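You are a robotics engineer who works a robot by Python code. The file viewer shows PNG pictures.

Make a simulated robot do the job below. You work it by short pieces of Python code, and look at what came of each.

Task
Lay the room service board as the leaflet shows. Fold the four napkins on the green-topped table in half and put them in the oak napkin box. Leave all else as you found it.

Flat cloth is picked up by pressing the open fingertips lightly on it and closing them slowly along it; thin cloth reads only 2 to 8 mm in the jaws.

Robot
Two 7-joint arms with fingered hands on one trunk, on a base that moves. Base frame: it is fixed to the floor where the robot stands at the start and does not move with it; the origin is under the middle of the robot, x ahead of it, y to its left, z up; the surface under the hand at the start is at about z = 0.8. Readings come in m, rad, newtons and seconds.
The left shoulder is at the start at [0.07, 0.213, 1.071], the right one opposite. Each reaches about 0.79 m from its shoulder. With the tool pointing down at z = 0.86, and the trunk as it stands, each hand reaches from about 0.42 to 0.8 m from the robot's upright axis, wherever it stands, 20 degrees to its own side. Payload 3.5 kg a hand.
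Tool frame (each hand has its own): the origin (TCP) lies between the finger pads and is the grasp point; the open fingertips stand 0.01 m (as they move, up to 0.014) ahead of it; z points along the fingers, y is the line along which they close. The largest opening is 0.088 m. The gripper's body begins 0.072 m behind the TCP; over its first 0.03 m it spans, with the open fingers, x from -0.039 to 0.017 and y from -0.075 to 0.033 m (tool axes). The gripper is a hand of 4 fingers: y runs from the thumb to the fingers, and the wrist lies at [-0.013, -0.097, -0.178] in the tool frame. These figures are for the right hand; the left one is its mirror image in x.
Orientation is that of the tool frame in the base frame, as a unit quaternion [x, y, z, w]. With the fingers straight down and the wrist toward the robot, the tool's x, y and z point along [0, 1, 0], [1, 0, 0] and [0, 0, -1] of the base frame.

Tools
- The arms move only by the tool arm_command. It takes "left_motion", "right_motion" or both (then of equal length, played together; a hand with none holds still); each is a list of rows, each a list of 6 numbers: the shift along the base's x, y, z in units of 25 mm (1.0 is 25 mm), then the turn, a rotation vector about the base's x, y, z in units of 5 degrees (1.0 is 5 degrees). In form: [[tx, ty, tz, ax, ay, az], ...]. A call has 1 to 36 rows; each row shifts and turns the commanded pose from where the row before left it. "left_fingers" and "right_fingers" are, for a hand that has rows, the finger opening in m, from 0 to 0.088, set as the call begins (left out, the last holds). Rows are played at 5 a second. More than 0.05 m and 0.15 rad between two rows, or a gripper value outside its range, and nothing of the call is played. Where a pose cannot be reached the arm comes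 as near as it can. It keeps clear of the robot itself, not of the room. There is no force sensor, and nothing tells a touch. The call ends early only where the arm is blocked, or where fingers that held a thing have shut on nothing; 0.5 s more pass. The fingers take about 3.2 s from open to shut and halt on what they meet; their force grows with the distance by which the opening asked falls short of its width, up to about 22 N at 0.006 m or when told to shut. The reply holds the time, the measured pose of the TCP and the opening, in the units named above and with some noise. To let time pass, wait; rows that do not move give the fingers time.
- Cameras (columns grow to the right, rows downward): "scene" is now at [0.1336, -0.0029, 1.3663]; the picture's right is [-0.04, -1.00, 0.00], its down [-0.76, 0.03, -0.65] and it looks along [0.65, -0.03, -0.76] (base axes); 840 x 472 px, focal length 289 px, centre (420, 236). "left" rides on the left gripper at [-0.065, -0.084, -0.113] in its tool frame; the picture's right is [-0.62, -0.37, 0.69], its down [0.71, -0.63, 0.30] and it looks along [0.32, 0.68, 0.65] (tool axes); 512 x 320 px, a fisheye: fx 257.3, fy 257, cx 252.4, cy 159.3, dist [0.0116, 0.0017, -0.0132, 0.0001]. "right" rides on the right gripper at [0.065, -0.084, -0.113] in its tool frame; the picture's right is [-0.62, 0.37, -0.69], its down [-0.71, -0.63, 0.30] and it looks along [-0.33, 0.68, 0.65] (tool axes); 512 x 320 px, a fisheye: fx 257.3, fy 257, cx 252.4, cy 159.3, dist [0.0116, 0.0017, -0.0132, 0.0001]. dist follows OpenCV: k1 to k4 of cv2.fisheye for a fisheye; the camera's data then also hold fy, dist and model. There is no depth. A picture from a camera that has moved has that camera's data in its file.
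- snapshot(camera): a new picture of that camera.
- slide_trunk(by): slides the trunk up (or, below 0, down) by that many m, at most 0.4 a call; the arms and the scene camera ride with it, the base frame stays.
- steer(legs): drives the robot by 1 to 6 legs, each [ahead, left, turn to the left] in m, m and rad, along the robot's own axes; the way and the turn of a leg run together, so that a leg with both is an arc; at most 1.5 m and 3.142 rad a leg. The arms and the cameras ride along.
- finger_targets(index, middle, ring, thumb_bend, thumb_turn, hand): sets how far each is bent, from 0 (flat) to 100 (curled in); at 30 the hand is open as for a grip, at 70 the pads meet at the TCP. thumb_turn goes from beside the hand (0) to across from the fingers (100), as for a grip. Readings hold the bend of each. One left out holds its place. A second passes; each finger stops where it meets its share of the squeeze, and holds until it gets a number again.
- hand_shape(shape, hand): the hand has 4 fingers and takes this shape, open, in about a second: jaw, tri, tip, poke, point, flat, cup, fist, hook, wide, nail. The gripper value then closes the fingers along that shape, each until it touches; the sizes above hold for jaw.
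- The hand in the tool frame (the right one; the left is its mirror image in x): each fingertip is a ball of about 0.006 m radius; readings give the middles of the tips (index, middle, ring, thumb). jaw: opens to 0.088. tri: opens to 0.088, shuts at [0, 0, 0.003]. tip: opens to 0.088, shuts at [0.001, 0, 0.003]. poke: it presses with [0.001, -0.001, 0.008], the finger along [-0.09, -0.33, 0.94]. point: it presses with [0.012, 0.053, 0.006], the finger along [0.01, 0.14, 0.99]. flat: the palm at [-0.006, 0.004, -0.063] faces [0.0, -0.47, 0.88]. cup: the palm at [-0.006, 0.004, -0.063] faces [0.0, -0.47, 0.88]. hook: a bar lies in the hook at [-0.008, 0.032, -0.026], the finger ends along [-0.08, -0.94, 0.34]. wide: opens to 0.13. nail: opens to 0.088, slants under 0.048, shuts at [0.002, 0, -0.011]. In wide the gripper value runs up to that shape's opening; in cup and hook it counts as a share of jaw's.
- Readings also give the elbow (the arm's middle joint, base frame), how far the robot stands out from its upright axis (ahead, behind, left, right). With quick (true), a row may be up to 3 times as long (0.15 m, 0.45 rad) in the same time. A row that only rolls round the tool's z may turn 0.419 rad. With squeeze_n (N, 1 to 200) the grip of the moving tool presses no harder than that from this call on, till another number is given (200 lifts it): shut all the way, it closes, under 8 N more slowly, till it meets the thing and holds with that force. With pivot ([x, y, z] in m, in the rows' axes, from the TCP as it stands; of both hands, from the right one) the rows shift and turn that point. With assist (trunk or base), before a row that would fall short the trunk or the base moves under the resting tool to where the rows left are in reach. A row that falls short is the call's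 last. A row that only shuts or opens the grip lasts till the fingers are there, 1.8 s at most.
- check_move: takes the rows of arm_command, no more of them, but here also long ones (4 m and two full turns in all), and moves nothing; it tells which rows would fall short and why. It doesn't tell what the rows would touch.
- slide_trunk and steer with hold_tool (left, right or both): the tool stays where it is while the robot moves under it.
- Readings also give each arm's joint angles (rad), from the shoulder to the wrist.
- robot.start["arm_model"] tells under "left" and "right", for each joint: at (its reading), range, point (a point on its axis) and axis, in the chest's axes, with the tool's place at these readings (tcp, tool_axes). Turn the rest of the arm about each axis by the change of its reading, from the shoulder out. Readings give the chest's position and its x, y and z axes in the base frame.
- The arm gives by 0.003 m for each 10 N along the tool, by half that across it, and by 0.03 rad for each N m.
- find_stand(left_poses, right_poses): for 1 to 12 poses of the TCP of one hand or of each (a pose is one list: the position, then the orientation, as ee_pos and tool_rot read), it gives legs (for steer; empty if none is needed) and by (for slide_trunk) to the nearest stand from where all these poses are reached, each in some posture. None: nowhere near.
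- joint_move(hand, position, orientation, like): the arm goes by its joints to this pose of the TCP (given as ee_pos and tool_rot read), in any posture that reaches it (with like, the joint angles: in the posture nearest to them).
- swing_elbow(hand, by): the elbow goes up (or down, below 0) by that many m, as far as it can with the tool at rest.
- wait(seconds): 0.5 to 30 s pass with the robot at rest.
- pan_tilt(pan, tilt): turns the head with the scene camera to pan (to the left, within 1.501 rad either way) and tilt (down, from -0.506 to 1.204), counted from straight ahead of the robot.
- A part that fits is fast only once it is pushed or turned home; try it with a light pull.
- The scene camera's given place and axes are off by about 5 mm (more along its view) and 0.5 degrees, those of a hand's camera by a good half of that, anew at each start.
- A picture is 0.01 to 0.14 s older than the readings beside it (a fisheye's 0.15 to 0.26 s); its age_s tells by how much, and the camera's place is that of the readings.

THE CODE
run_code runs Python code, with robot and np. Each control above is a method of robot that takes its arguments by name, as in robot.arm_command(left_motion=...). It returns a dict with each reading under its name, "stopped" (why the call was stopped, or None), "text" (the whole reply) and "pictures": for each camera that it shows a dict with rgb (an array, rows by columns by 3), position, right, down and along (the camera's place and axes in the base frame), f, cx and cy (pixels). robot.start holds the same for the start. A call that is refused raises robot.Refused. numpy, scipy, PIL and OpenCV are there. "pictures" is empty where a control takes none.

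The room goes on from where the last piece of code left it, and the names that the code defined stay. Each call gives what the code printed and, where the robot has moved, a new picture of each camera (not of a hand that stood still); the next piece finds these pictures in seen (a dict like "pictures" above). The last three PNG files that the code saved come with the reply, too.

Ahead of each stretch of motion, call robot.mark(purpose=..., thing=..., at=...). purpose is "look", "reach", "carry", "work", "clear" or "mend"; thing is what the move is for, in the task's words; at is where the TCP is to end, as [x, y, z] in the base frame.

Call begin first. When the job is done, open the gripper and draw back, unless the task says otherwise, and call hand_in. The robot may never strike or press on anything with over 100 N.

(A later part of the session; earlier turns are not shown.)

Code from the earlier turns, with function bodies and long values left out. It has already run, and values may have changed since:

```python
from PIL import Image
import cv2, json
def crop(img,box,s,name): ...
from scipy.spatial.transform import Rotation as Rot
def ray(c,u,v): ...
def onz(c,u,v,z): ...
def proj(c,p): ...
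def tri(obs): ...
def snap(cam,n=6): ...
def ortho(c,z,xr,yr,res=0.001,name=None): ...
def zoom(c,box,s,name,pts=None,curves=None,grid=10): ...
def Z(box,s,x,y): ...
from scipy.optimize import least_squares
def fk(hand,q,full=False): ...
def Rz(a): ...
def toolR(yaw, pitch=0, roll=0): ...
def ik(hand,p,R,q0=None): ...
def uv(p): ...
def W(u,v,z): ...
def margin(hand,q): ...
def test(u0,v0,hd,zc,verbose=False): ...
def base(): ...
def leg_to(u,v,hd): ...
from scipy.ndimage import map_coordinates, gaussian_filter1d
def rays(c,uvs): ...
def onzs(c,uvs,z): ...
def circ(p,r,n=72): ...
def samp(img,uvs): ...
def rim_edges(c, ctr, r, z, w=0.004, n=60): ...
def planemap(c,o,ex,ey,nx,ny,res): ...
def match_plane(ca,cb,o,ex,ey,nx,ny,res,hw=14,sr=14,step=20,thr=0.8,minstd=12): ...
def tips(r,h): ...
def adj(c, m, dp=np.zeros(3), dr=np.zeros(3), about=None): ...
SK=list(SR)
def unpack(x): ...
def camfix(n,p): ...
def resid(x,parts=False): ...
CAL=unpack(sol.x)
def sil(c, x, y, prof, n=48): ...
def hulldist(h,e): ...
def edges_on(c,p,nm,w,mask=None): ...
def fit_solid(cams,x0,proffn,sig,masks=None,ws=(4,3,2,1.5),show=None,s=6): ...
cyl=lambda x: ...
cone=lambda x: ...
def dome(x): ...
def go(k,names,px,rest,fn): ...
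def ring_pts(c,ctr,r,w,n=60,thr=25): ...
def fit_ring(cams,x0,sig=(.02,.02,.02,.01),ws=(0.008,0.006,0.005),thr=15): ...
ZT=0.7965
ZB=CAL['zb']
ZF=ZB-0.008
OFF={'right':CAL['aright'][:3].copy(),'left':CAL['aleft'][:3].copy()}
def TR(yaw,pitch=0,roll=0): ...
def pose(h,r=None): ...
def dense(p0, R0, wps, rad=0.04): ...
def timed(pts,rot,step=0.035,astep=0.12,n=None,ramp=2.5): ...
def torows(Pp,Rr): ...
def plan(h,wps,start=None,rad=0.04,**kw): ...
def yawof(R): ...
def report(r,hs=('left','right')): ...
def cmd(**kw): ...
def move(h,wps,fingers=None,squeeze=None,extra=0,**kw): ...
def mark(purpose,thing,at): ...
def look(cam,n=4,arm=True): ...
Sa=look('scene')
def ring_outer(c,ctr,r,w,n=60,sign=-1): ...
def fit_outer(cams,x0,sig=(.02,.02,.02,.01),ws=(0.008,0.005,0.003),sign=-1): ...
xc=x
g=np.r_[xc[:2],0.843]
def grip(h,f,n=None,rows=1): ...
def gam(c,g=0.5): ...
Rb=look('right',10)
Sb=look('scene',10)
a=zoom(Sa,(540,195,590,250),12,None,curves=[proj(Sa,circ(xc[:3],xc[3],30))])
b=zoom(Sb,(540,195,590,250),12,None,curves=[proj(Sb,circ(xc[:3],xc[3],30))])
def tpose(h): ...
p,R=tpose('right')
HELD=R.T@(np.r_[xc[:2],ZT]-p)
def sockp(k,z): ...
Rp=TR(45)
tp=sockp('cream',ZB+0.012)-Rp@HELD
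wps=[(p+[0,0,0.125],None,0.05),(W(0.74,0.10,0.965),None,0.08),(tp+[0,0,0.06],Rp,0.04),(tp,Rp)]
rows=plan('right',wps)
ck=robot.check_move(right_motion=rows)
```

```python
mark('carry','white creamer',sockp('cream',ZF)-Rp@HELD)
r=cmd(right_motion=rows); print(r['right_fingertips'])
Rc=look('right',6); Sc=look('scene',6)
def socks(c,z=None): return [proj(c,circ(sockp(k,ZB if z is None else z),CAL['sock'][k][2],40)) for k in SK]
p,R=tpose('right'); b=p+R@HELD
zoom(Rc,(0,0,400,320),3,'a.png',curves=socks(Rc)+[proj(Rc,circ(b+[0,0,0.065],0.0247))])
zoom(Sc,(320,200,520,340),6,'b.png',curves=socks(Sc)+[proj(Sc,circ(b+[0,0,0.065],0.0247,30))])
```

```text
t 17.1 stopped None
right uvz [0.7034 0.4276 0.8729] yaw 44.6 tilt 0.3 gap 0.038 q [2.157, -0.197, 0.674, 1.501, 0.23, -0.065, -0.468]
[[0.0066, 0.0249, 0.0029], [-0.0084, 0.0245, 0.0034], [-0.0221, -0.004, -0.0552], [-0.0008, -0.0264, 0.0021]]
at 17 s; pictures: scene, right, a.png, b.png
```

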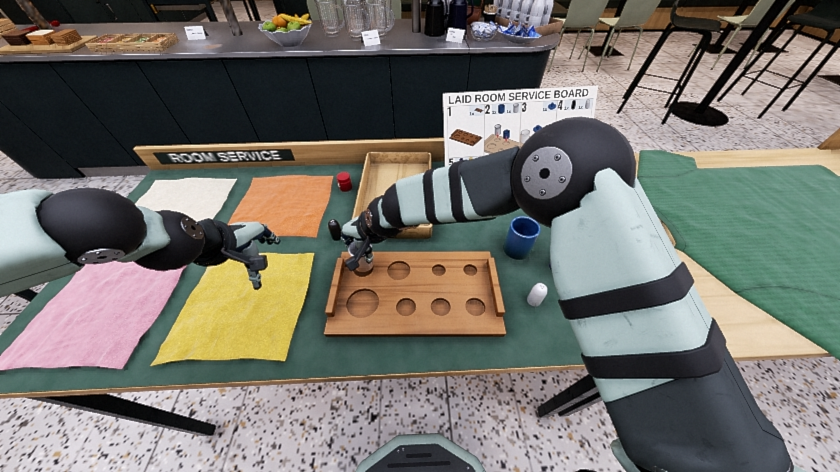

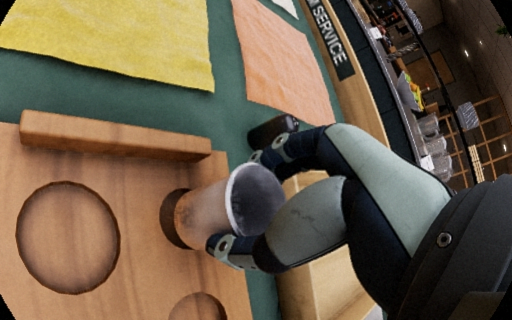

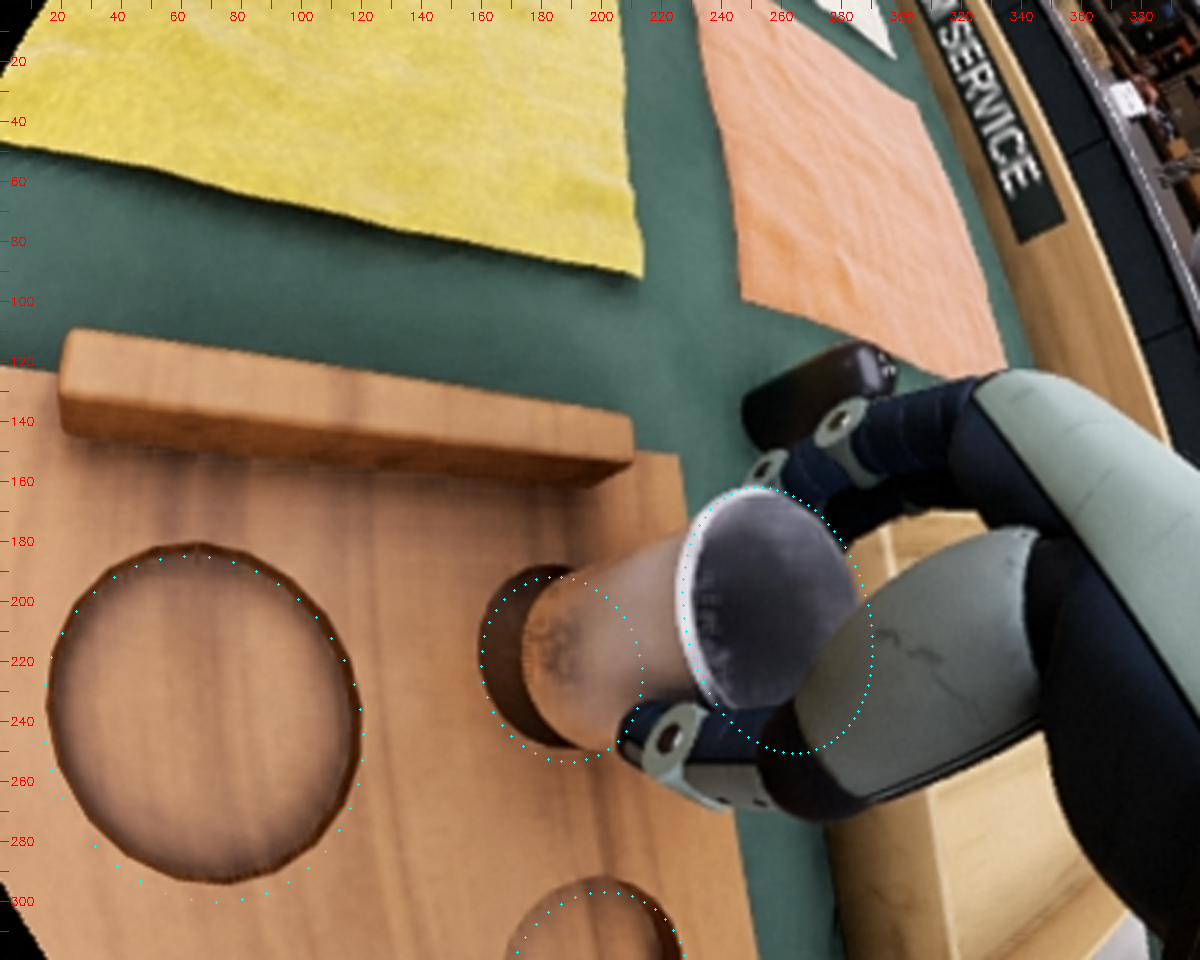

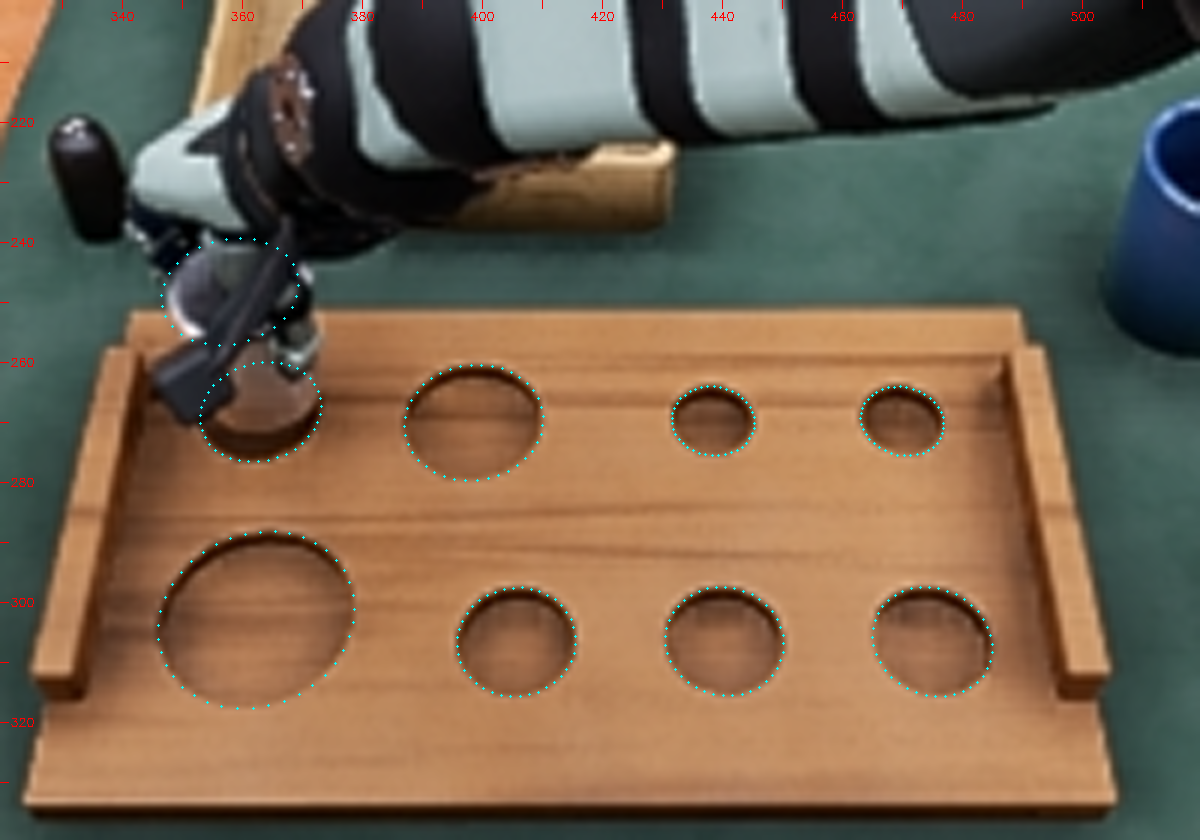

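```python
def board_fix(c,h,keys=None,mask=None,verbose=True,ws=(0.006,0.004,0.002)):
    # true shift/turn of the hand (about the TCP) from the socket rims in its picture
    p,R=tpose(h); x=np.zeros(6); g=c['rgb'].astype(float).mean(2); H,Wd=g.shape; n=72
    for w in ws:
        cc=adj(c,np.zeros(6),x[:3],x[3:],p); E={}
        for k in keys or SK:
            s=CAL['sock'][k]; a=np.linspace(0,2*np.pi,n,endpoint=False); rs=np.linspace(s[2]-w,s[2]+w,41)
            Pw=np.stack([s[0]+np.outer(np.cos(a),rs),s[1]+np.outer(np.sin(a),rs),np.full((n,41),ZB)],-1)
            q=proj(cc,Pw.reshape(-1,3)).reshape(n,41,2)
            ok=(q[...,0].min(1)>1)&(q[...,0].max(1)<Wd-2)&(q[...,1].min(1)>1)&(q[...,1].max(1)<H-2)&(np.hypot(q[:,20,0]-252,q[:,20,1]-159)<262)
            col=samp(c['rgb'],q); v=col.mean(2); d=gaussian_filter1d(v,2,axis=1,order=1); j=d.argmax(1); i=np.arange(n)
            out=col[i,np.minimum(j+8,40)]
            ok&=(j>2)&(j<38)&(d[i,j]>0.4)&(out[:,0]>out[:,2]*1.2)&(out[:,0]>60)&(out[:,0]>out[:,1]*1.1)
            e=q[i,j]
            if mask is not None: ok&=mask(e)
            if ok.sum()>5: E[k]=e[ok]
        def f(y):
            cc=adj(c,np.zeros(6),y[:3],y[3:],p); o=[]
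            for k,e in E.items():
                s=CAL['sock'][k]; Q=onzs(cc,e,ZB); o.append((np.hypot(Q[:,0]-s[0],Q[:,1]-s[1])-s[2])/np.linalg.norm(Q-cc['position'],axis=1)*257/1.2)
            return np.concatenate(o+[y/[.004,.004,.004,.006,.006,.006]])
        so=least_squares(f,x,x_scale=0.002,loss='cauchy',f_scale=0.7); x=so.x
    sd=np.sqrt(np.diag(np.linalg.inv(so.jac.T@so.jac)))
    if verbose: print('hand error uvz mm',np.r_[uv(x[:3]),x[2]]*1000,'rot deg',np.degrees(x[3:]),'sd',sd[:3]*1000,{k:len(e) for k,e in E.items()},'med res',np.median(abs(so.fun))*1.2)
    return x,adj(c,np.zeros(6),x[:3],x[3:],p),E
def outside(c,circles,pad=3):
    q=np.vstack([proj(c,circ(a,r_)) for a,r_ in circles]).astype(np.float32); hh=cv2.convexHull(q)
    return lambda e:np.array([cv2.pointPolygonTest(hh,(float(a),float(b)),True)<-pad for a,b in e])
mk=outside(Rc,[(b,0.021),(b+[0,0,0.065],0.025)])
xe,Rc2,E=board_fix(Rc,'right',['mug','cream','sugar'],mk)
b2=p+xe[:3]+Rot.from_rotvec(xe[3:]).as_matrix()@R@HELD; print('foot - socket',uv(b2-sockp('cream',ZB)),b2[2]-ZB)
zoom(Rc2,(130,150,310,320),6,'a.png',curves=socks(Rc2)+[proj(Rc2,circ(b2+[0,0,0.065],0.0247)),proj(Rc2,circ(b2,0.0205))])
zoom(Sc,(340,230,390,290),14,'b.png',curves=[proj(Sc,circ(b2+[0,0,0.065],0.0247,40)),proj(Sc,circ(b2,0.0205,40))])
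```

```text
hand error uvz mm [-0.9089 -3.5502  2.5451] rot deg [-0.1223 -0.0639 -0.1977] sd [0.4433 0.396  0.4687] {'mug': 72, 'cream': 36, 'sugar': 31} med res 0.1637288073946212
foot - socket [-0.0002 -0.0041] 0.014417324651383123
at 17 s; pictures: a.png, b.png
```

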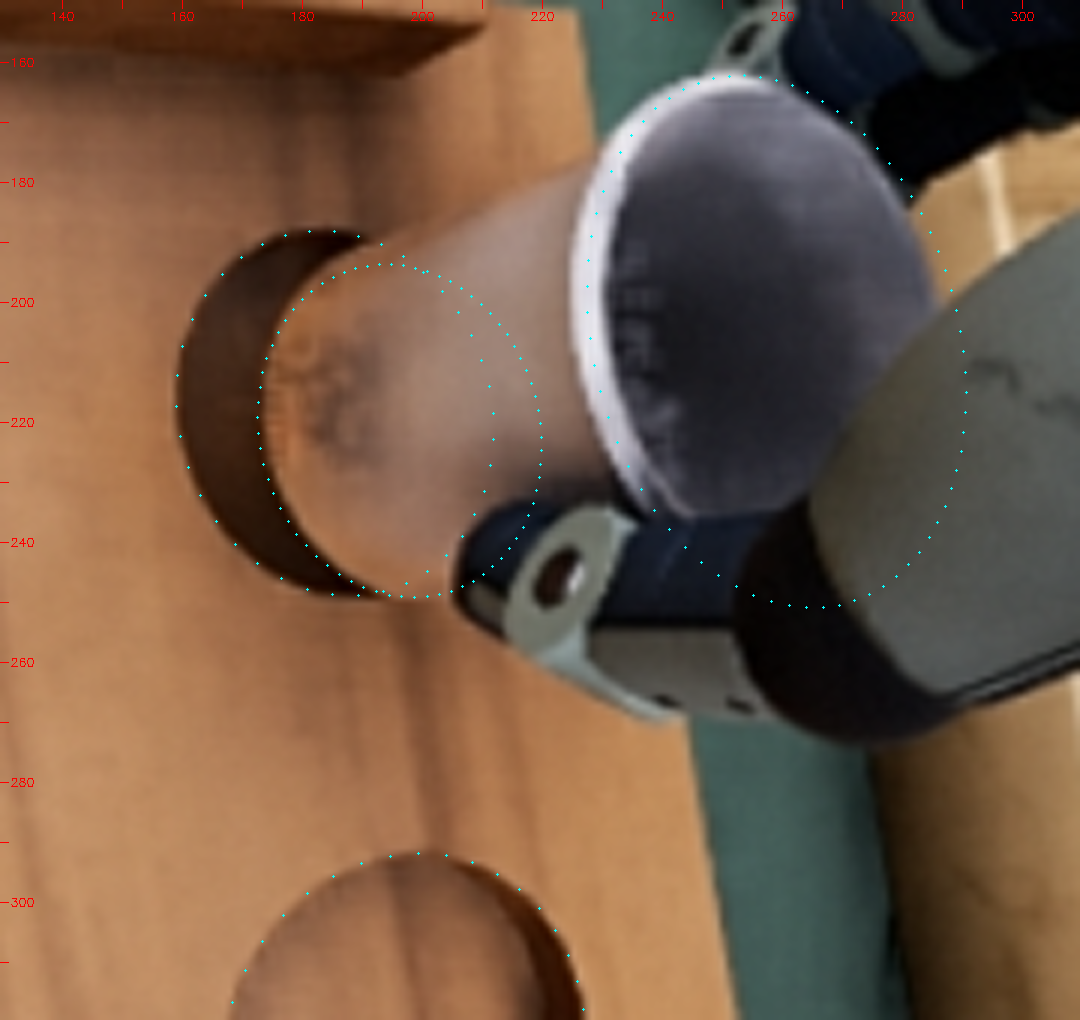

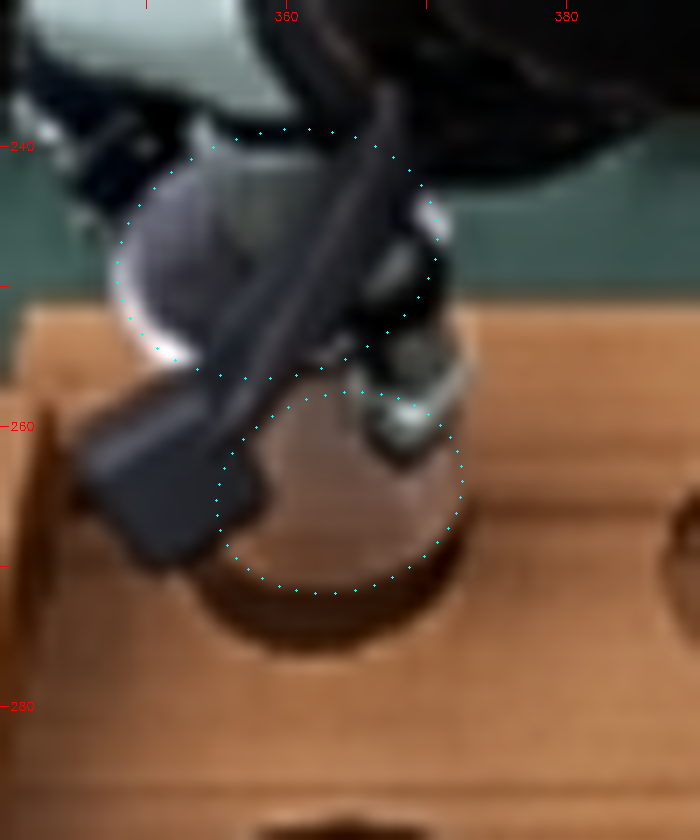

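```python
def rel(h,ds,R=None,**kw):
    p,R0=tpose(h); return move(h,[(p+np.array(d),R) for d in ds],**kw)
d=W(0.0002,0.0037,0)
r=rel('right',[d+[0,0,-0.007],d+[0,0,-0.0222]],step=0.008,rad=0.003,ramp=1.5)
Rd=look('right',6); p,R=tpose('right'); b=p+xe[:3]+R@HELD
xe2,Rd2,E=board_fix(Rd,'right',['mug','sugar'],None)
b2=p+xe2[:3]+Rot.from_rotvec(xe2[3:]).as_matrix()@R@HELD; print('foot - socket',uv(b2-sockp('cream',ZB)),b2[2]-ZF)
zoom(Rd2,(130,150,310,320),6,'a.png',curves=socks(Rd2)+[proj(Rd2,circ(b2+[0,0,0.065],0.0247))])
```

```text
t 18.2 stopped None
right uvz [0.7027 0.4334 0.8541] yaw 44.7 tilt 0.3 gap 0.0386 q [2.105, -0.222, 0.656, 1.471, 0.218, -0.035, -0.473]
hand error uvz mm [-5.4631 -1.9259  2.6615] rot deg [-0.1348 -0.0454  1.039 ] sd [0.3232 0.3678 0.5056] {'mug': 72, 'sugar': 21} med res 0.18155422925175713
foot - socket [-0.0053  0.0037] 0.0037371842796402044
at 18 s; pictures: scene, right, a.png
```

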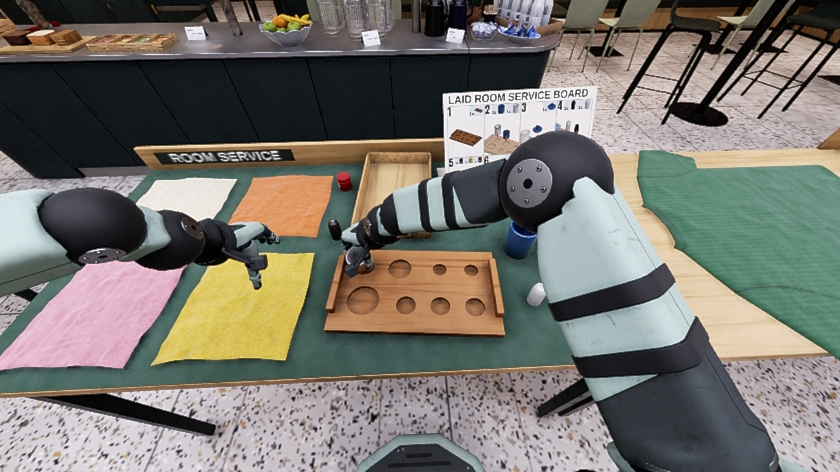

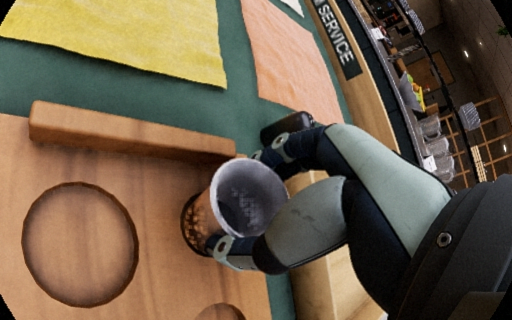

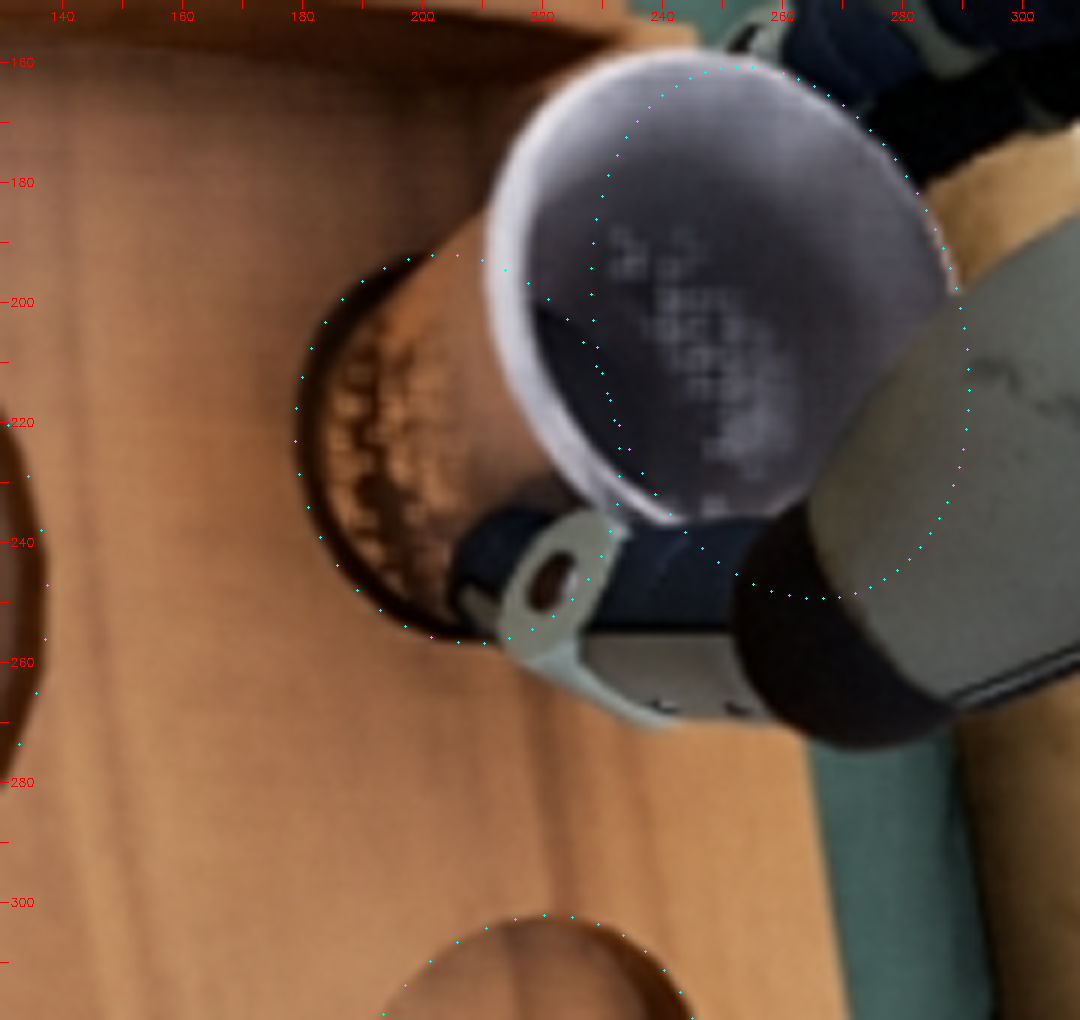

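```python
import copy
SOCK0=copy.deepcopy(CAL['sock']); Sd=look('scene',8)
def board_pose(c,keys,update=True):
    # rigid shift/turn of the board from the scene picture
    A=[];B=[]
    for k in keys:
        o=rim_edges(c,CAL['sock'][k][:2],CAL['sock'][k][2],ZB,w=0.006)
        if o is None or len(o[0])<25 or abs(o[2]-SOCK0[k][2])>0.001: print('skip',k); continue
        A.append(SOCK0[k][:2]);B.append(o[1])
    A=np.array(A);B=np.array(B); m=A.mean(0)
    T=lambda x,P_:(P_-m)@Rz(np.degrees(x[2]))[:2,:2].T+m+x[:2]
    so=least_squares(lambda x:(T(x,A)-B).ravel()*1000,np.zeros(3)); x=so.x
    print('board turn deg %.2f'%np.degrees(x[2]),'res mm',np.abs(so.fun).max())
    for k in SK:
        q=T(x,SOCK0[k][None,:2])[0]
        if update: CAL['sock'][k]=np.r_[q,SOCK0[k][2]]
    print({k:(uv(T(x,SOCK0[k][None,:2])[0]-SOCK0[k][:2])*1000).round(1).tolist() for k in ['cream','plum']})
board_pose(Sc,['sugar','salt','pep','mug','jam','honey','plum'],False)
board_pose(Sd,['sugar','salt','pep','mug','jam','honey','plum'])
xe2,Rd2,E=board_fix(Rd,'right',['mug','sugar'],None)
print(r['text'])
a=zoom(gam(Rd,0.7),(160,140,310,280),6,None)
b_=cv2.resize(zoom(Sd,(335,230,385,285),15,None),(764,840))
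Image.fromarray(np.hstack([a,b_])).save('a.png')
Ld=look('left',6); zoom(Ld,(330,0,512,170),6,'b.png')
```

```text
board turn deg 0.05 res mm 0.26710912053862224
{'cream': [0.0, 0.2], 'plum': [0.2, 0.1]}
board turn deg -1.63 res mm 0.23122768229832946
{'cream': [6.1, -2.5], 'plum': [-1.0, 0.7]}
hand error uvz mm [ 0.7296 -4.1913  2.5784] rot deg [-0.1506 -0.049  -0.5438] sd [0.3268 0.3847 0.5087] {'mug': 72, 'sugar': 21} med res 0.1816615678218702
t: 18.2
left_ee_pos: [0.7912, 0.3153, 0.957]
left_tool_rot: [0.824, 0.567, -0.003, -0.002]
left_finger_gap: 0.0876
left_shape: jaw
left_bend: [30.0, 30.0, 30.0, 30.0, 97.0]
left_fingertips: [[-0.0045, 0.0491, 0.0017], [0.0086, 0.0499, 0.003], [0.0233, 0.0497, 0.0006], [0.0001, -0.0502, 0.0014]]
left_joint angles: [2.653, 0.986, 0.653, 2.285, 1.002, 0.152, -0.428]
left_elbow: [0.5989, 0.583, 1.2462]
right_ee_pos: [0.811, 0.1492, 0.8523]
right_tool_rot: [0.547, 0.837, 0.001, 0.002]
right_finger_gap: 0.0386
right_shape: tri
right_bend: [54.0, 54.0, 100.0, 53.0, 100.0]
right_fingertips: [[0.0068, 0.0237, 0.0031], [-0.0075, 0.0246, 0.0026], [-0.0221, -0.004, -0.0552], [0.0002, -0.0263, 0.0022]]
right_joint angles: [2.105, -0.222, 0.656, 1.471, 0.218, -0.035, -0.473]
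right_elbow: [0.5331, -0.0129, 1.2252]
right joints allow a turn about the tool's z of: [0.349, -1.396]
trunk travel left (down, up): [-0.664, 0.176]
robot x, y, heading: [0.2765, 0.228, -0.367]
stands out: [0.58, 0.26, 0.53, 0.28]
chest position: [0.2782, 0.227, 1.1001]
chest axes: [[0.9333, -0.359, -0.0019], [0.359, 0.9333, -0.0016], [0.0023, 0.0008, 1.0]]
head pan, tilt: [-0.044, 0.859]
at 18 s; pictures: a.png, b.png
```

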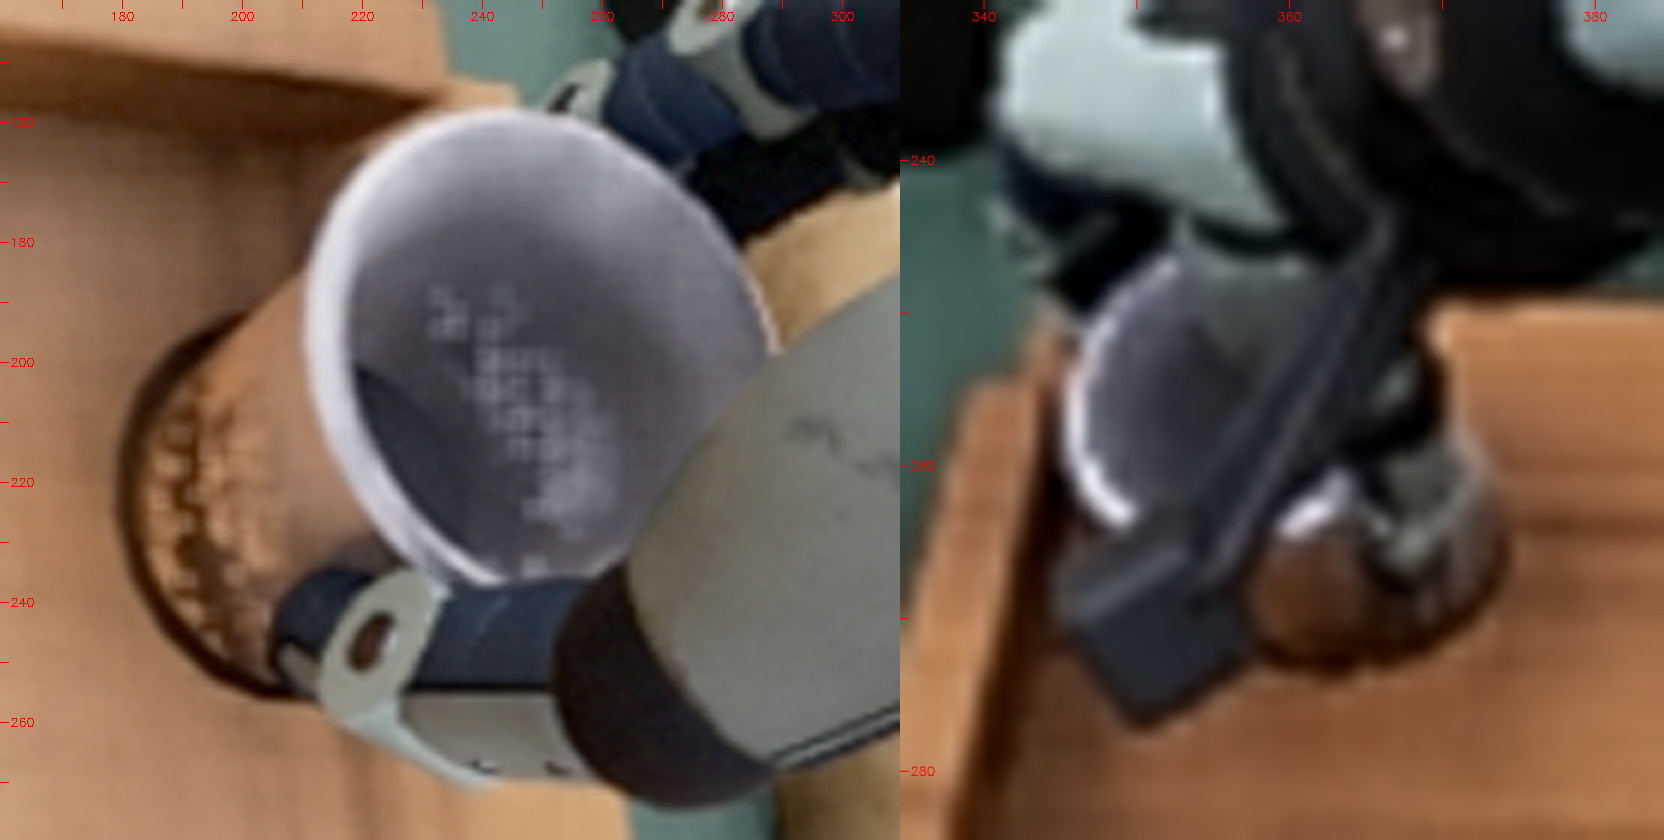

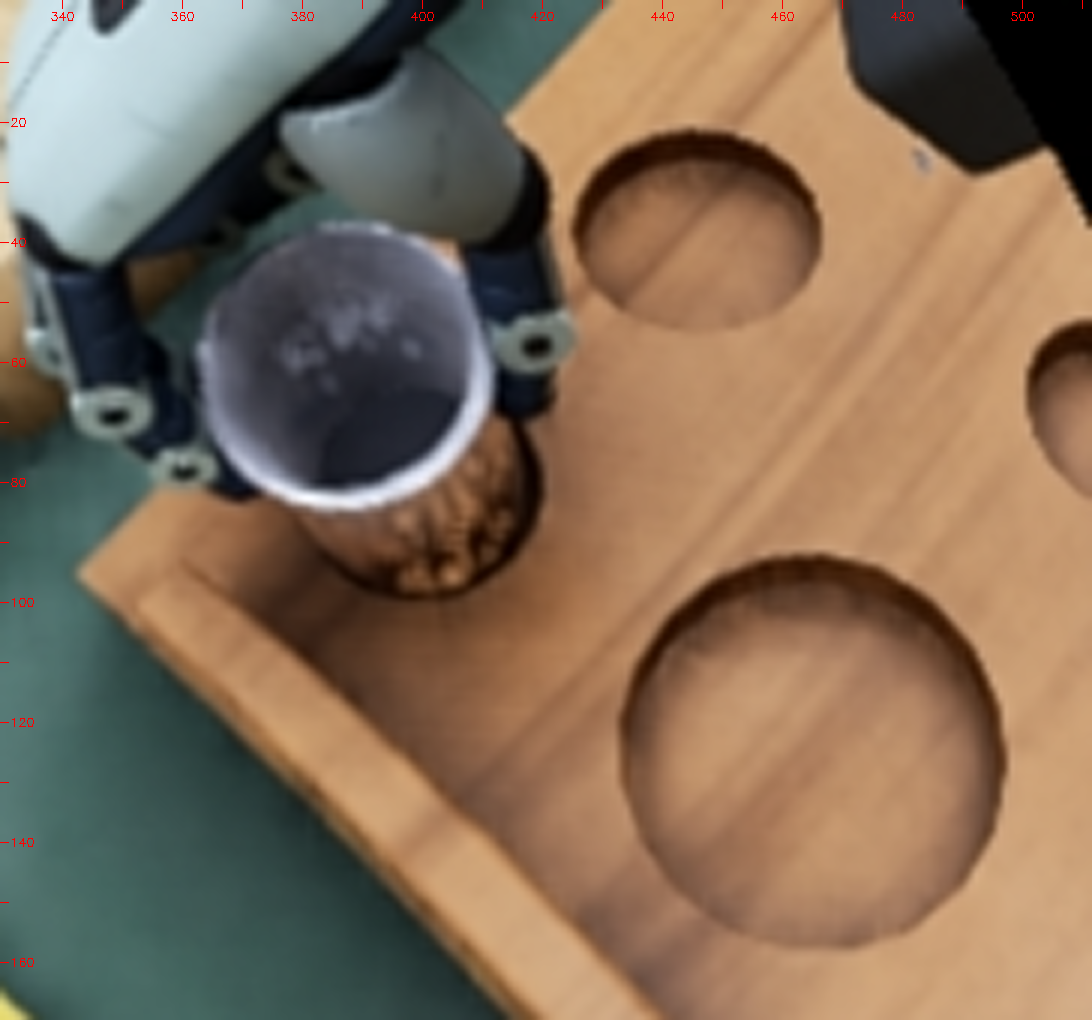

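```python
xl,Ld2,E=board_fix(Ld,'left',['mug','sugar'],None)
def tcirc(ctr,ax,r,n=60):
    ax=ax/np.linalg.norm(ax); e1=np.cross(ax,[1,0,0.]);e1/=np.linalg.norm(e1);e2=np.cross(ax,e1); a=np.linspace(0,2*np.pi,n,endpoint=False)
    return ctr+r*(np.outer(np.cos(a),e1)+np.outer(np.sin(a),e2))
oR=[Z((160,140),6,*q) for q in [(304,320),(318,228),(370,160),(440,120),(520,106),(600,124),(680,185),(745,270),(778,345),(320,410),(370,495),(430,555),(480,583)]]
oL=[Z((330,0),6,*q) for q in [(197,370),(222,295),(280,240),(350,222),(420,240),(470,290),(495,370),(478,440),(420,490),(340,510),(265,490),(215,435)]]
def cres(c,o,ctr,ax,r):
    d=rays(c,o); ax=ax/np.linalg.norm(ax); t=((ctr-c['position'])@ax)/(d@ax); Q=c['position']+d*t[:,None]
    return (np.linalg.norm(Q-ctr,axis=1)-r)/t*257
f=lambda x:np.r_[cres(Rd2,oR,x[:3],np.r_[x[3:5],1],x[5]),cres(Ld2,oL,x[:3],np.r_[x[3:5],1],x[5]),(x[5]-0.0247)/0.0003]
so=least_squares(f,np.r_[W(0.70,0.433,0.875),0,0,0.0247],x_scale=[.001]*3+[.05,.05,.001]); x=so.x; ax=np.r_[x[3:5],1];ax/=np.linalg.norm(ax)
print(np.r_[uv(x),x[2]],'lean uv',np.degrees(uv(ax)),x[5],np.abs(so.fun).max())
ft=x[:3]-ax*0.065; print('foot',uv(ft),ft[2],'socket',uv(CAL['sock']['cream']))
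ims=[]
for c,bx,s in [(Rd2,(165,145,305,275),5),(Ld2,(350,30,430,105),8.7),(Sd,(340,235,385,277),15.5)]:
    ims.append(cv2.resize(zoom(gam(c,0.7),bx,s,None,curves=[proj(c,tcirc(x[:3],ax,x[5])),proj(c,tcirc(ft,ax,0.021)),socks(c)[0]]),(600,560)))
Image.fromarray(np.hstack(ims)).save('a.png')
```

```text
hand error uvz mm [ 0.5905 -0.3306  1.0781] rot deg [-0.0716 -0.0698 -0.3368] sd [1.083  0.6875 1.6691] {'mug': 72, 'sugar': 72} med res 0.15579761629181252
[0.7    0.4339 0.8725] lean uv [-13.5354  10.5457] 0.024686624897656353 1.5944107935388643
foot [0.7154 0.4219] 0.8104810959306893 socket [0.7096 0.4257]
at 18 s; pictures: a.png
```

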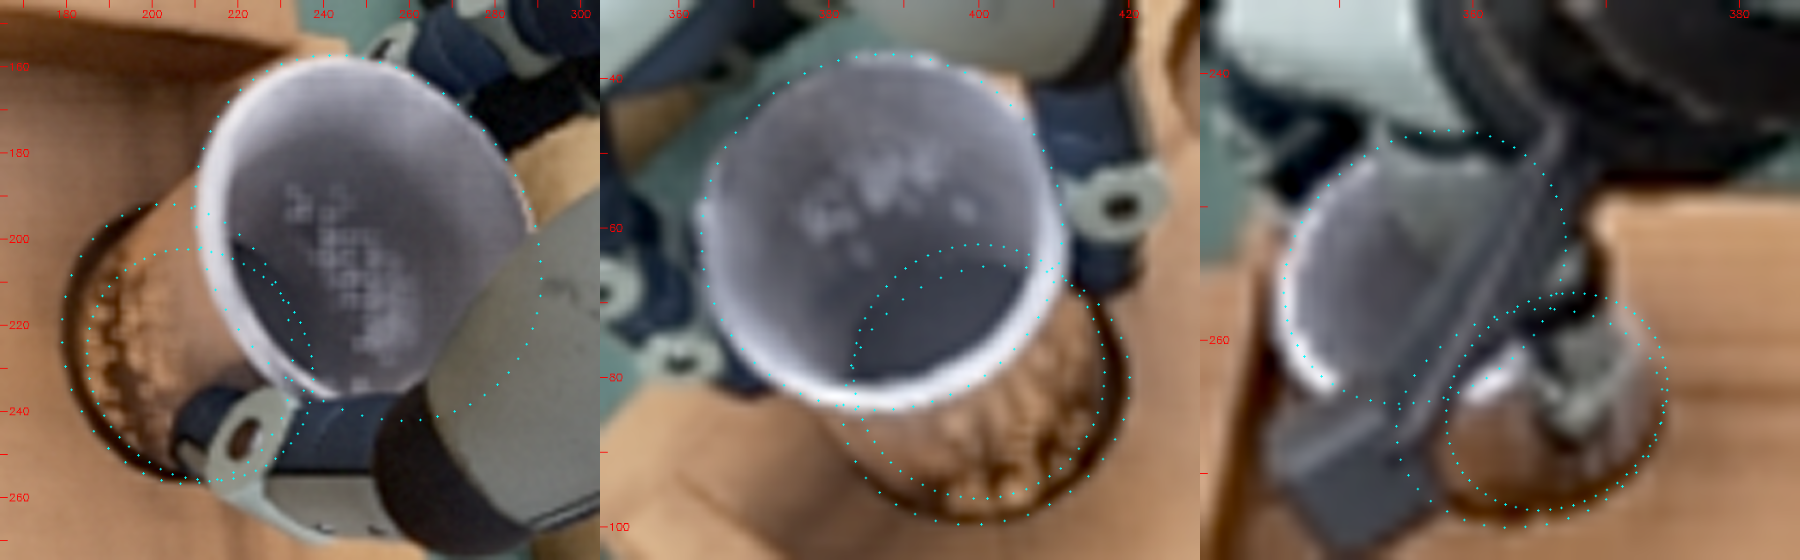

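```python
p,R=tpose('right'); pt=p+xe2[:3]
ax2=ax*[0.95,0.95,1];ax2/=np.linalg.norm(ax2); ft2=x[:3]-ax2*0.065
HELD=R.T@(ft2-pt); HAX=R.T@ax2; print(HELD,HAX)
rv=np.cross(ax2,[0,0,1]); rv=rv/np.linalg.norm(rv)*np.arccos(ax2[2]); Rn=Rot.from_rotvec(rv).as_matrix()@R
tgt=sockp('cream',ZB+0.007)-Rn@HELD-xe2[:3]
CMDP=W(0.7037,0.4318,0.8507)   # where the hand was last told to be
rows=plan('right',[(p+[0,0,0.008],R,0.004),(tgt,Rn)],start=(CMDP-OFF['right'],R),step=0.008,astep=0.07,ramp=1.5)
print(len(rows),np.r_[uv(tgt),tgt[2]]); ck=robot.check_move(right_motion=rows)['text']; print(ck)
if ck.startswith('every'):
    mark('mend','white creamer',tgt)
    r=cmd(right_motion=rows)
    Re=look('right',6);Le=look('left',6);Se=look('scene',6)
    board_pose(Se,['sugar','salt','pep','mug','jam','honey','plum'])
    zoom(Re,(130,130,310,320),5,'a.png');zoom(Le,(330,0,512,170),6,'b.png')
```

```text
[-0.0126  0.003   0.0465] [ 0.2812 -0.0328 -0.9591]
7 [0.7086 0.4281 0.8667]
every row is in reach
right fingertips at the last pose, as now bent (base frame): [[0.833, 0.159, 0.863], [0.839, 0.145, 0.859], [0.827, 0.108, 0.911], [0.789, 0.132, 0.864]]
t 20.2 stopped None
right uvz [0.7083 0.4278 0.8668] yaw 44.9 tilt 16.4 gap 0.0384 q [2.009, -0.07, 0.688, 1.358, 0.084, -0.281, -0.473]
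board turn deg -2.02 res mm 0.2509635510612451
{'cream': [7.2, -3.3], 'plum': [-1.6, 0.7]}
at 20 s; pictures: scene, right, a.png, b.png
```

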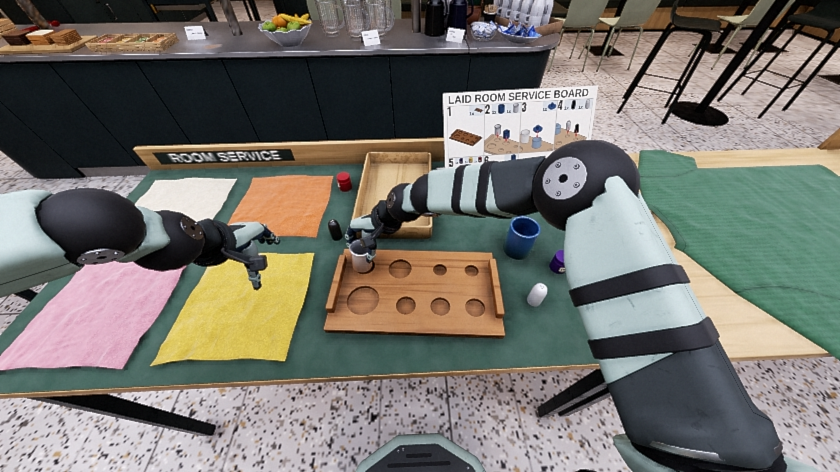

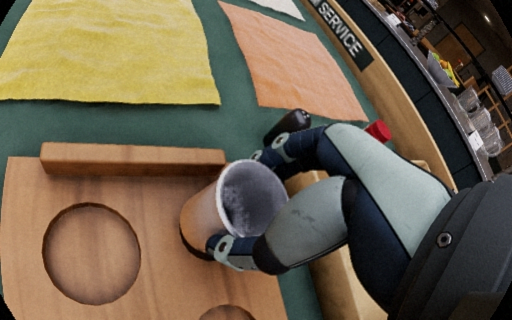

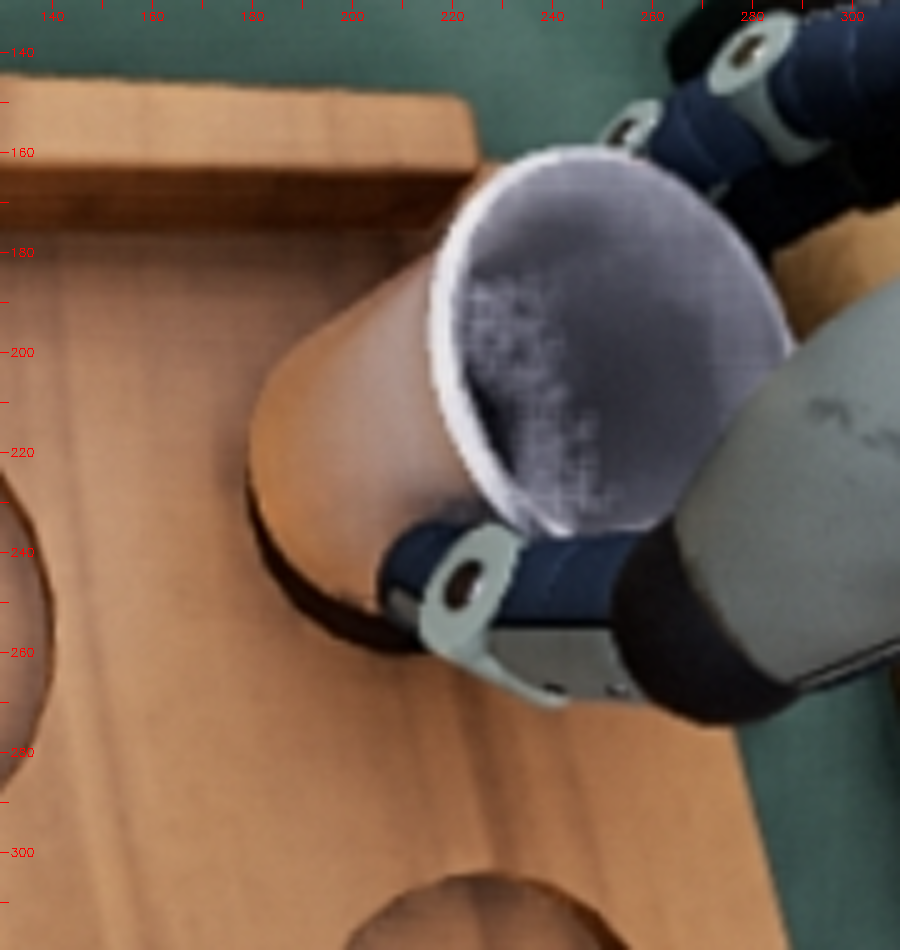

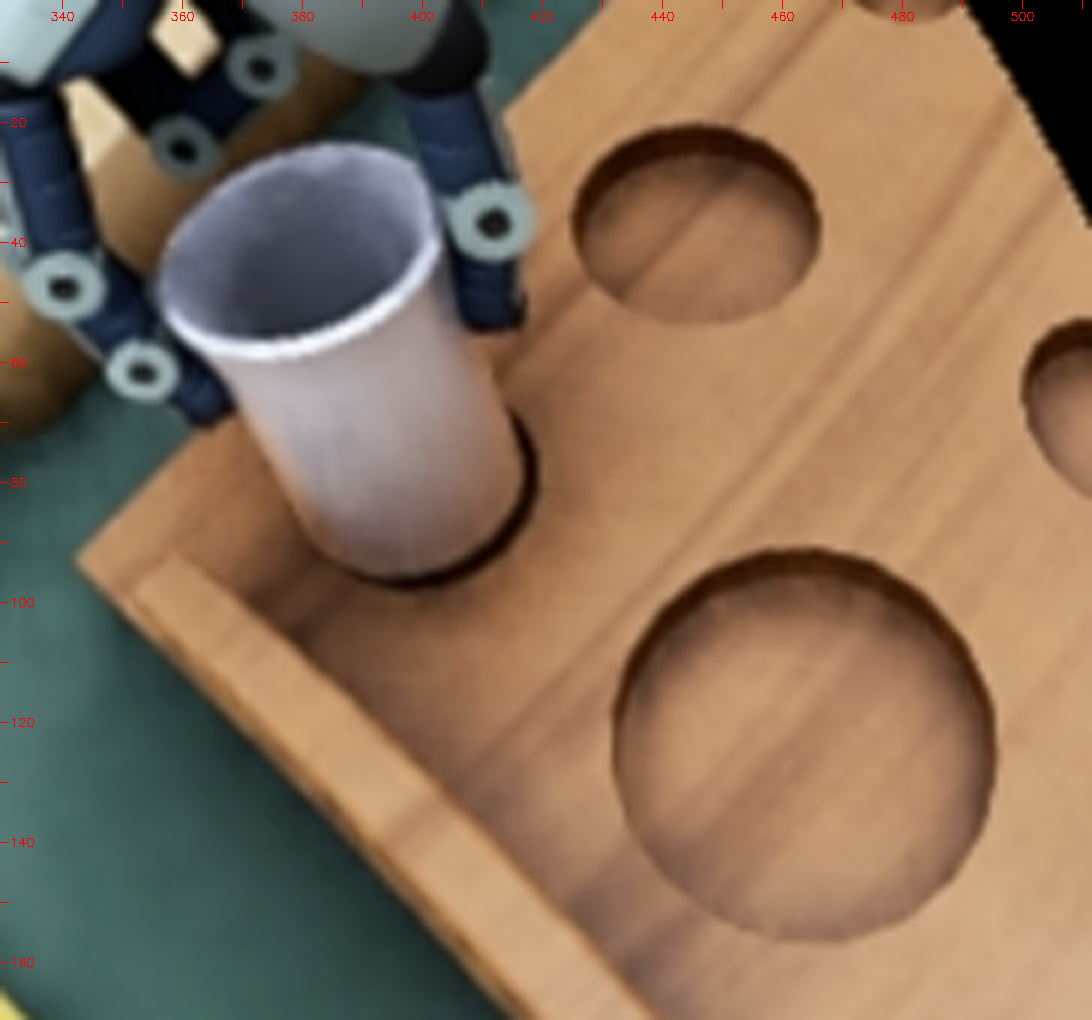

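```python
xr,Re2,E=board_fix(Re,'right',['mug','sugar','cream'],lambda e:~((e[:,0]>176)&(e[:,1]<222)&(e[:,0]<300))&~((e[:,0]>208)&(e[:,1]<275)))
xl,Le2,E=board_fix(Le,'left',['mug','sugar','jam','cream'],lambda e:~((e[:,0]<416)&(e[:,1]<93)))
def hull3(c,ft,ax,prof):
    ax=ax/np.linalg.norm(ax)
    q=np.vstack([proj(c,tcirc(ft+ax*z,ax,r_,72)) for z,r_ in prof]).astype(np.float32); h=cv2.convexHull(q)[:,0].astype(float); return np.vstack([h,h[:1]])
oR=[Z((130,130),5,*q) for q in [(429,320),(438,250),(475,190),(530,155),(585,145),(650,162),(720,220),(770,290),(793,343),(440,400),(480,480),(530,525)]]
oL=[Z((330,0),6,*q) for q in [(160,285),(185,225),(250,168),(330,142),(400,158),(442,235),(410,295),(340,345),(270,360),(195,335)]]
fR=[Z((130,130),5,*q) for q in [(380,290),(320,335),(280,365),(255,405),(248,460),(262,520),(295,570),(340,605),(375,617)]]
fL=[Z((330,0),6,*q) for q in [(255,435),(300,525),(330,565),(380,578),(430,570),(480,543),(515,500),(525,450),(510,405),(490,360)]]
def f(x):
    a=np.r_[x[3:5],1];a/=np.linalg.norm(a); top=x[:3]+a*x[6]; prof=[(0,x[5]),(0.045,x[5])]
    return np.r_[cres(Re2,oR,top,a,0.0247),cres(Le2,oL,top,a,0.0247),hulldist(hull3(Re2,x[:3],a,prof),fR),hulldist(hull3(Le2,x[:3],a,prof),fL),(x[6]-0.064)/0.002]
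x0=np.r_[sockp('cream',ZB+0.007),0,0,0.022,0.065]; sc=np.array([.001,.001,.001,.02,.02,.001,.001])
so=least_squares(lambda y:f(x0+(y-10)*sc),np.full(7,10.),diff_step=0.005); x=x0+(so.x-10)*sc
ax=np.r_[x[3:5],1];ax/=np.linalg.norm(ax); print('foot-socket',uv(x[:3]-sockp('cream',0))*1000,(x[2]-ZB)*1000,'lean',np.degrees(uv(ax)),x[5:],np.abs(so.fun).max(),np.sqrt(np.diag(np.linalg.inv(so.jac.T@so.jac)))*0.5)
ims=[]
for c,bx,s in [(Re2,(165,145,305,275),5),(Le2,(345,20,435,105),8.7),(Se,(340,235,385,277),15.5)]:
    ims.append(cv2.resize(zoom(c,bx,s,None,curves=[proj(c,tcirc(x[:3]+ax*x[6],ax,0.0247)),proj(c,tcirc(x[:3],ax,x[5])),socks(c)[0]]),(600,560)))
Image.fromarray(np.hstack(ims)).save('a.png')
p,R=tpose('right'); print('foot in tool',R.T@(x[:3]-p-xr[:3]),R.T@ax)
```

```text
hand error uvz mm [ 0.1008 -4.5931  2.6755] rot deg [-0.1329 -0.0766 -0.0673] sd [0.4514 0.4912 0.6464] {'mug': 72, 'sugar': 20, 'cream': 19} med res 0.1789040917245693
hand error uvz mm [-1.1507 -0.4719  0.5326] rot deg [-0.0835 -0.0295 -0.0197] sd [0.986  0.5839 1.5063] {'mug': 72, 'sugar': 72, 'cream': 30} med res 0.1502049704595296
foot-socket [-2.8915  3.6248] 8.503481031064686 lean [ 3.7009 -3.9551] [0.0228 0.0618] 1.1018756221056816 [0.2691 0.1999 0.487  0.1934 0.1846 0.1864 0.4647]
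foot in tool [-0.0092  0.0051  0.0461] [ 0.1876 -0.0418 -0.9813]
at 20 s; pictures: a.png
```

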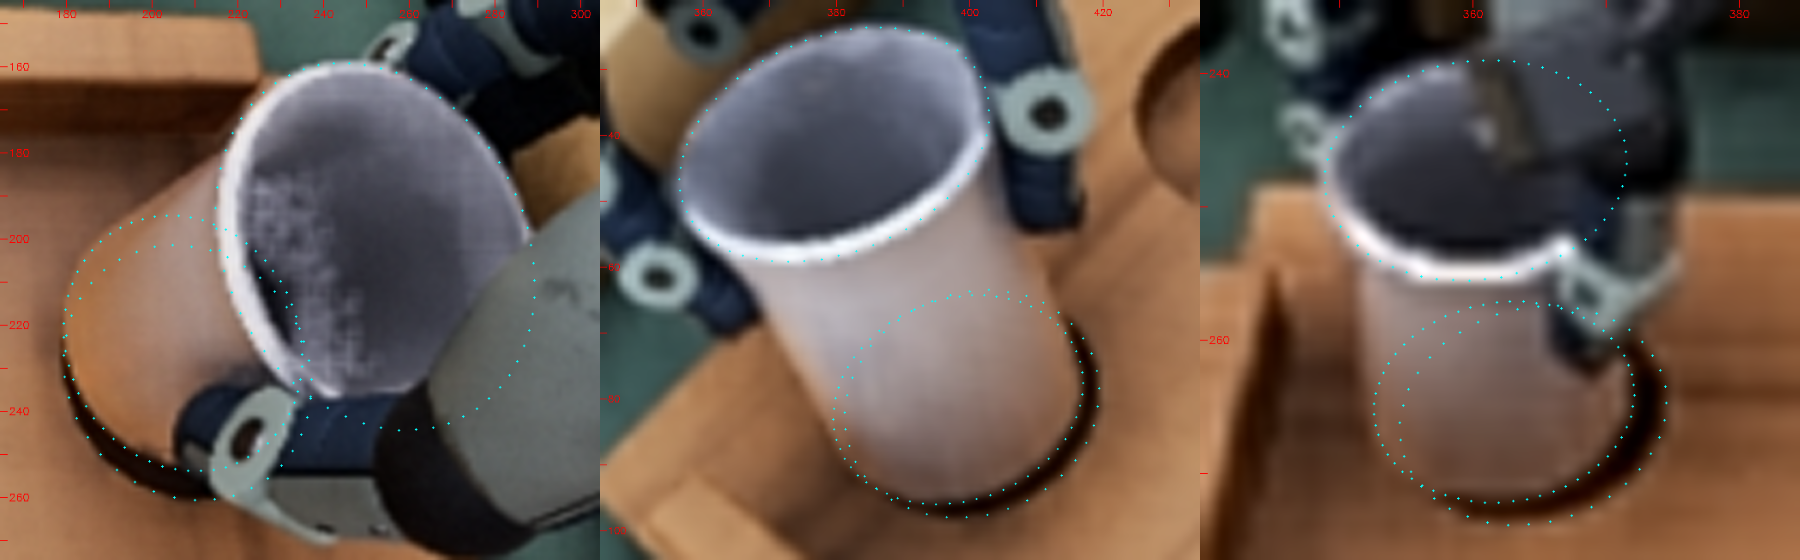

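```python
CMD={'right':(tgt.copy(),Rn.copy())}
def cmove(h,wps,fingers=None,squeeze=None,extra=0,**kw):
    # like move, but counted from the pose that the hand was last told
    s=CMD.get(h); r=move(h,wps,fingers,squeeze,extra,start=None if s is None else (s[0]-OFF[h],s[1]),**kw)
    Rl=[w[1] for w in wps if w[1] is not None]
    CMD[h]=(np.array(wps[-1][0],float),Rl[-1] if Rl else (s[1] if s else pose(h)[1]))
    if r['stopped']: CMD[h]=tpose(h)
    return r
HELD=R.T@(x[:3]-p-xr[:3])
rv=np.cross(ax,[0,0,1]); rv=rv/np.linalg.norm(rv)*np.arccos(ax[2]); Rn=Rot.from_rotvec(rv).as_matrix()@R
tgt=sockp('cream',ZB+0.006)-Rn@HELD-xr[:3]
r=cmove('right',[(tgt,Rn)],step=0.004,astep=0.04,ramp=1.5); print(np.r_[uv(tgt),tgt[2]])
Rf=look('right',6);Lf=look('left',6);Sf=look('scene',6)
zoom(Rf,(130,130,310,320),5,'a.png');zoom(Lf,(330,0,512,170),6,'b.png');zoom(Sf,(335,230,395,290),14,'c.png')
```

```text
t 21.4 stopped None
right uvz [0.7086 0.427  0.8647] yaw 44.7 tilt 11.0 gap 0.0384 q [2.053, -0.122, 0.67, 1.382, 0.134, -0.236, -0.471]
[0.7082 0.4274 0.8645]
at 21 s; pictures: scene, right, a.png, b.png, c.png
```

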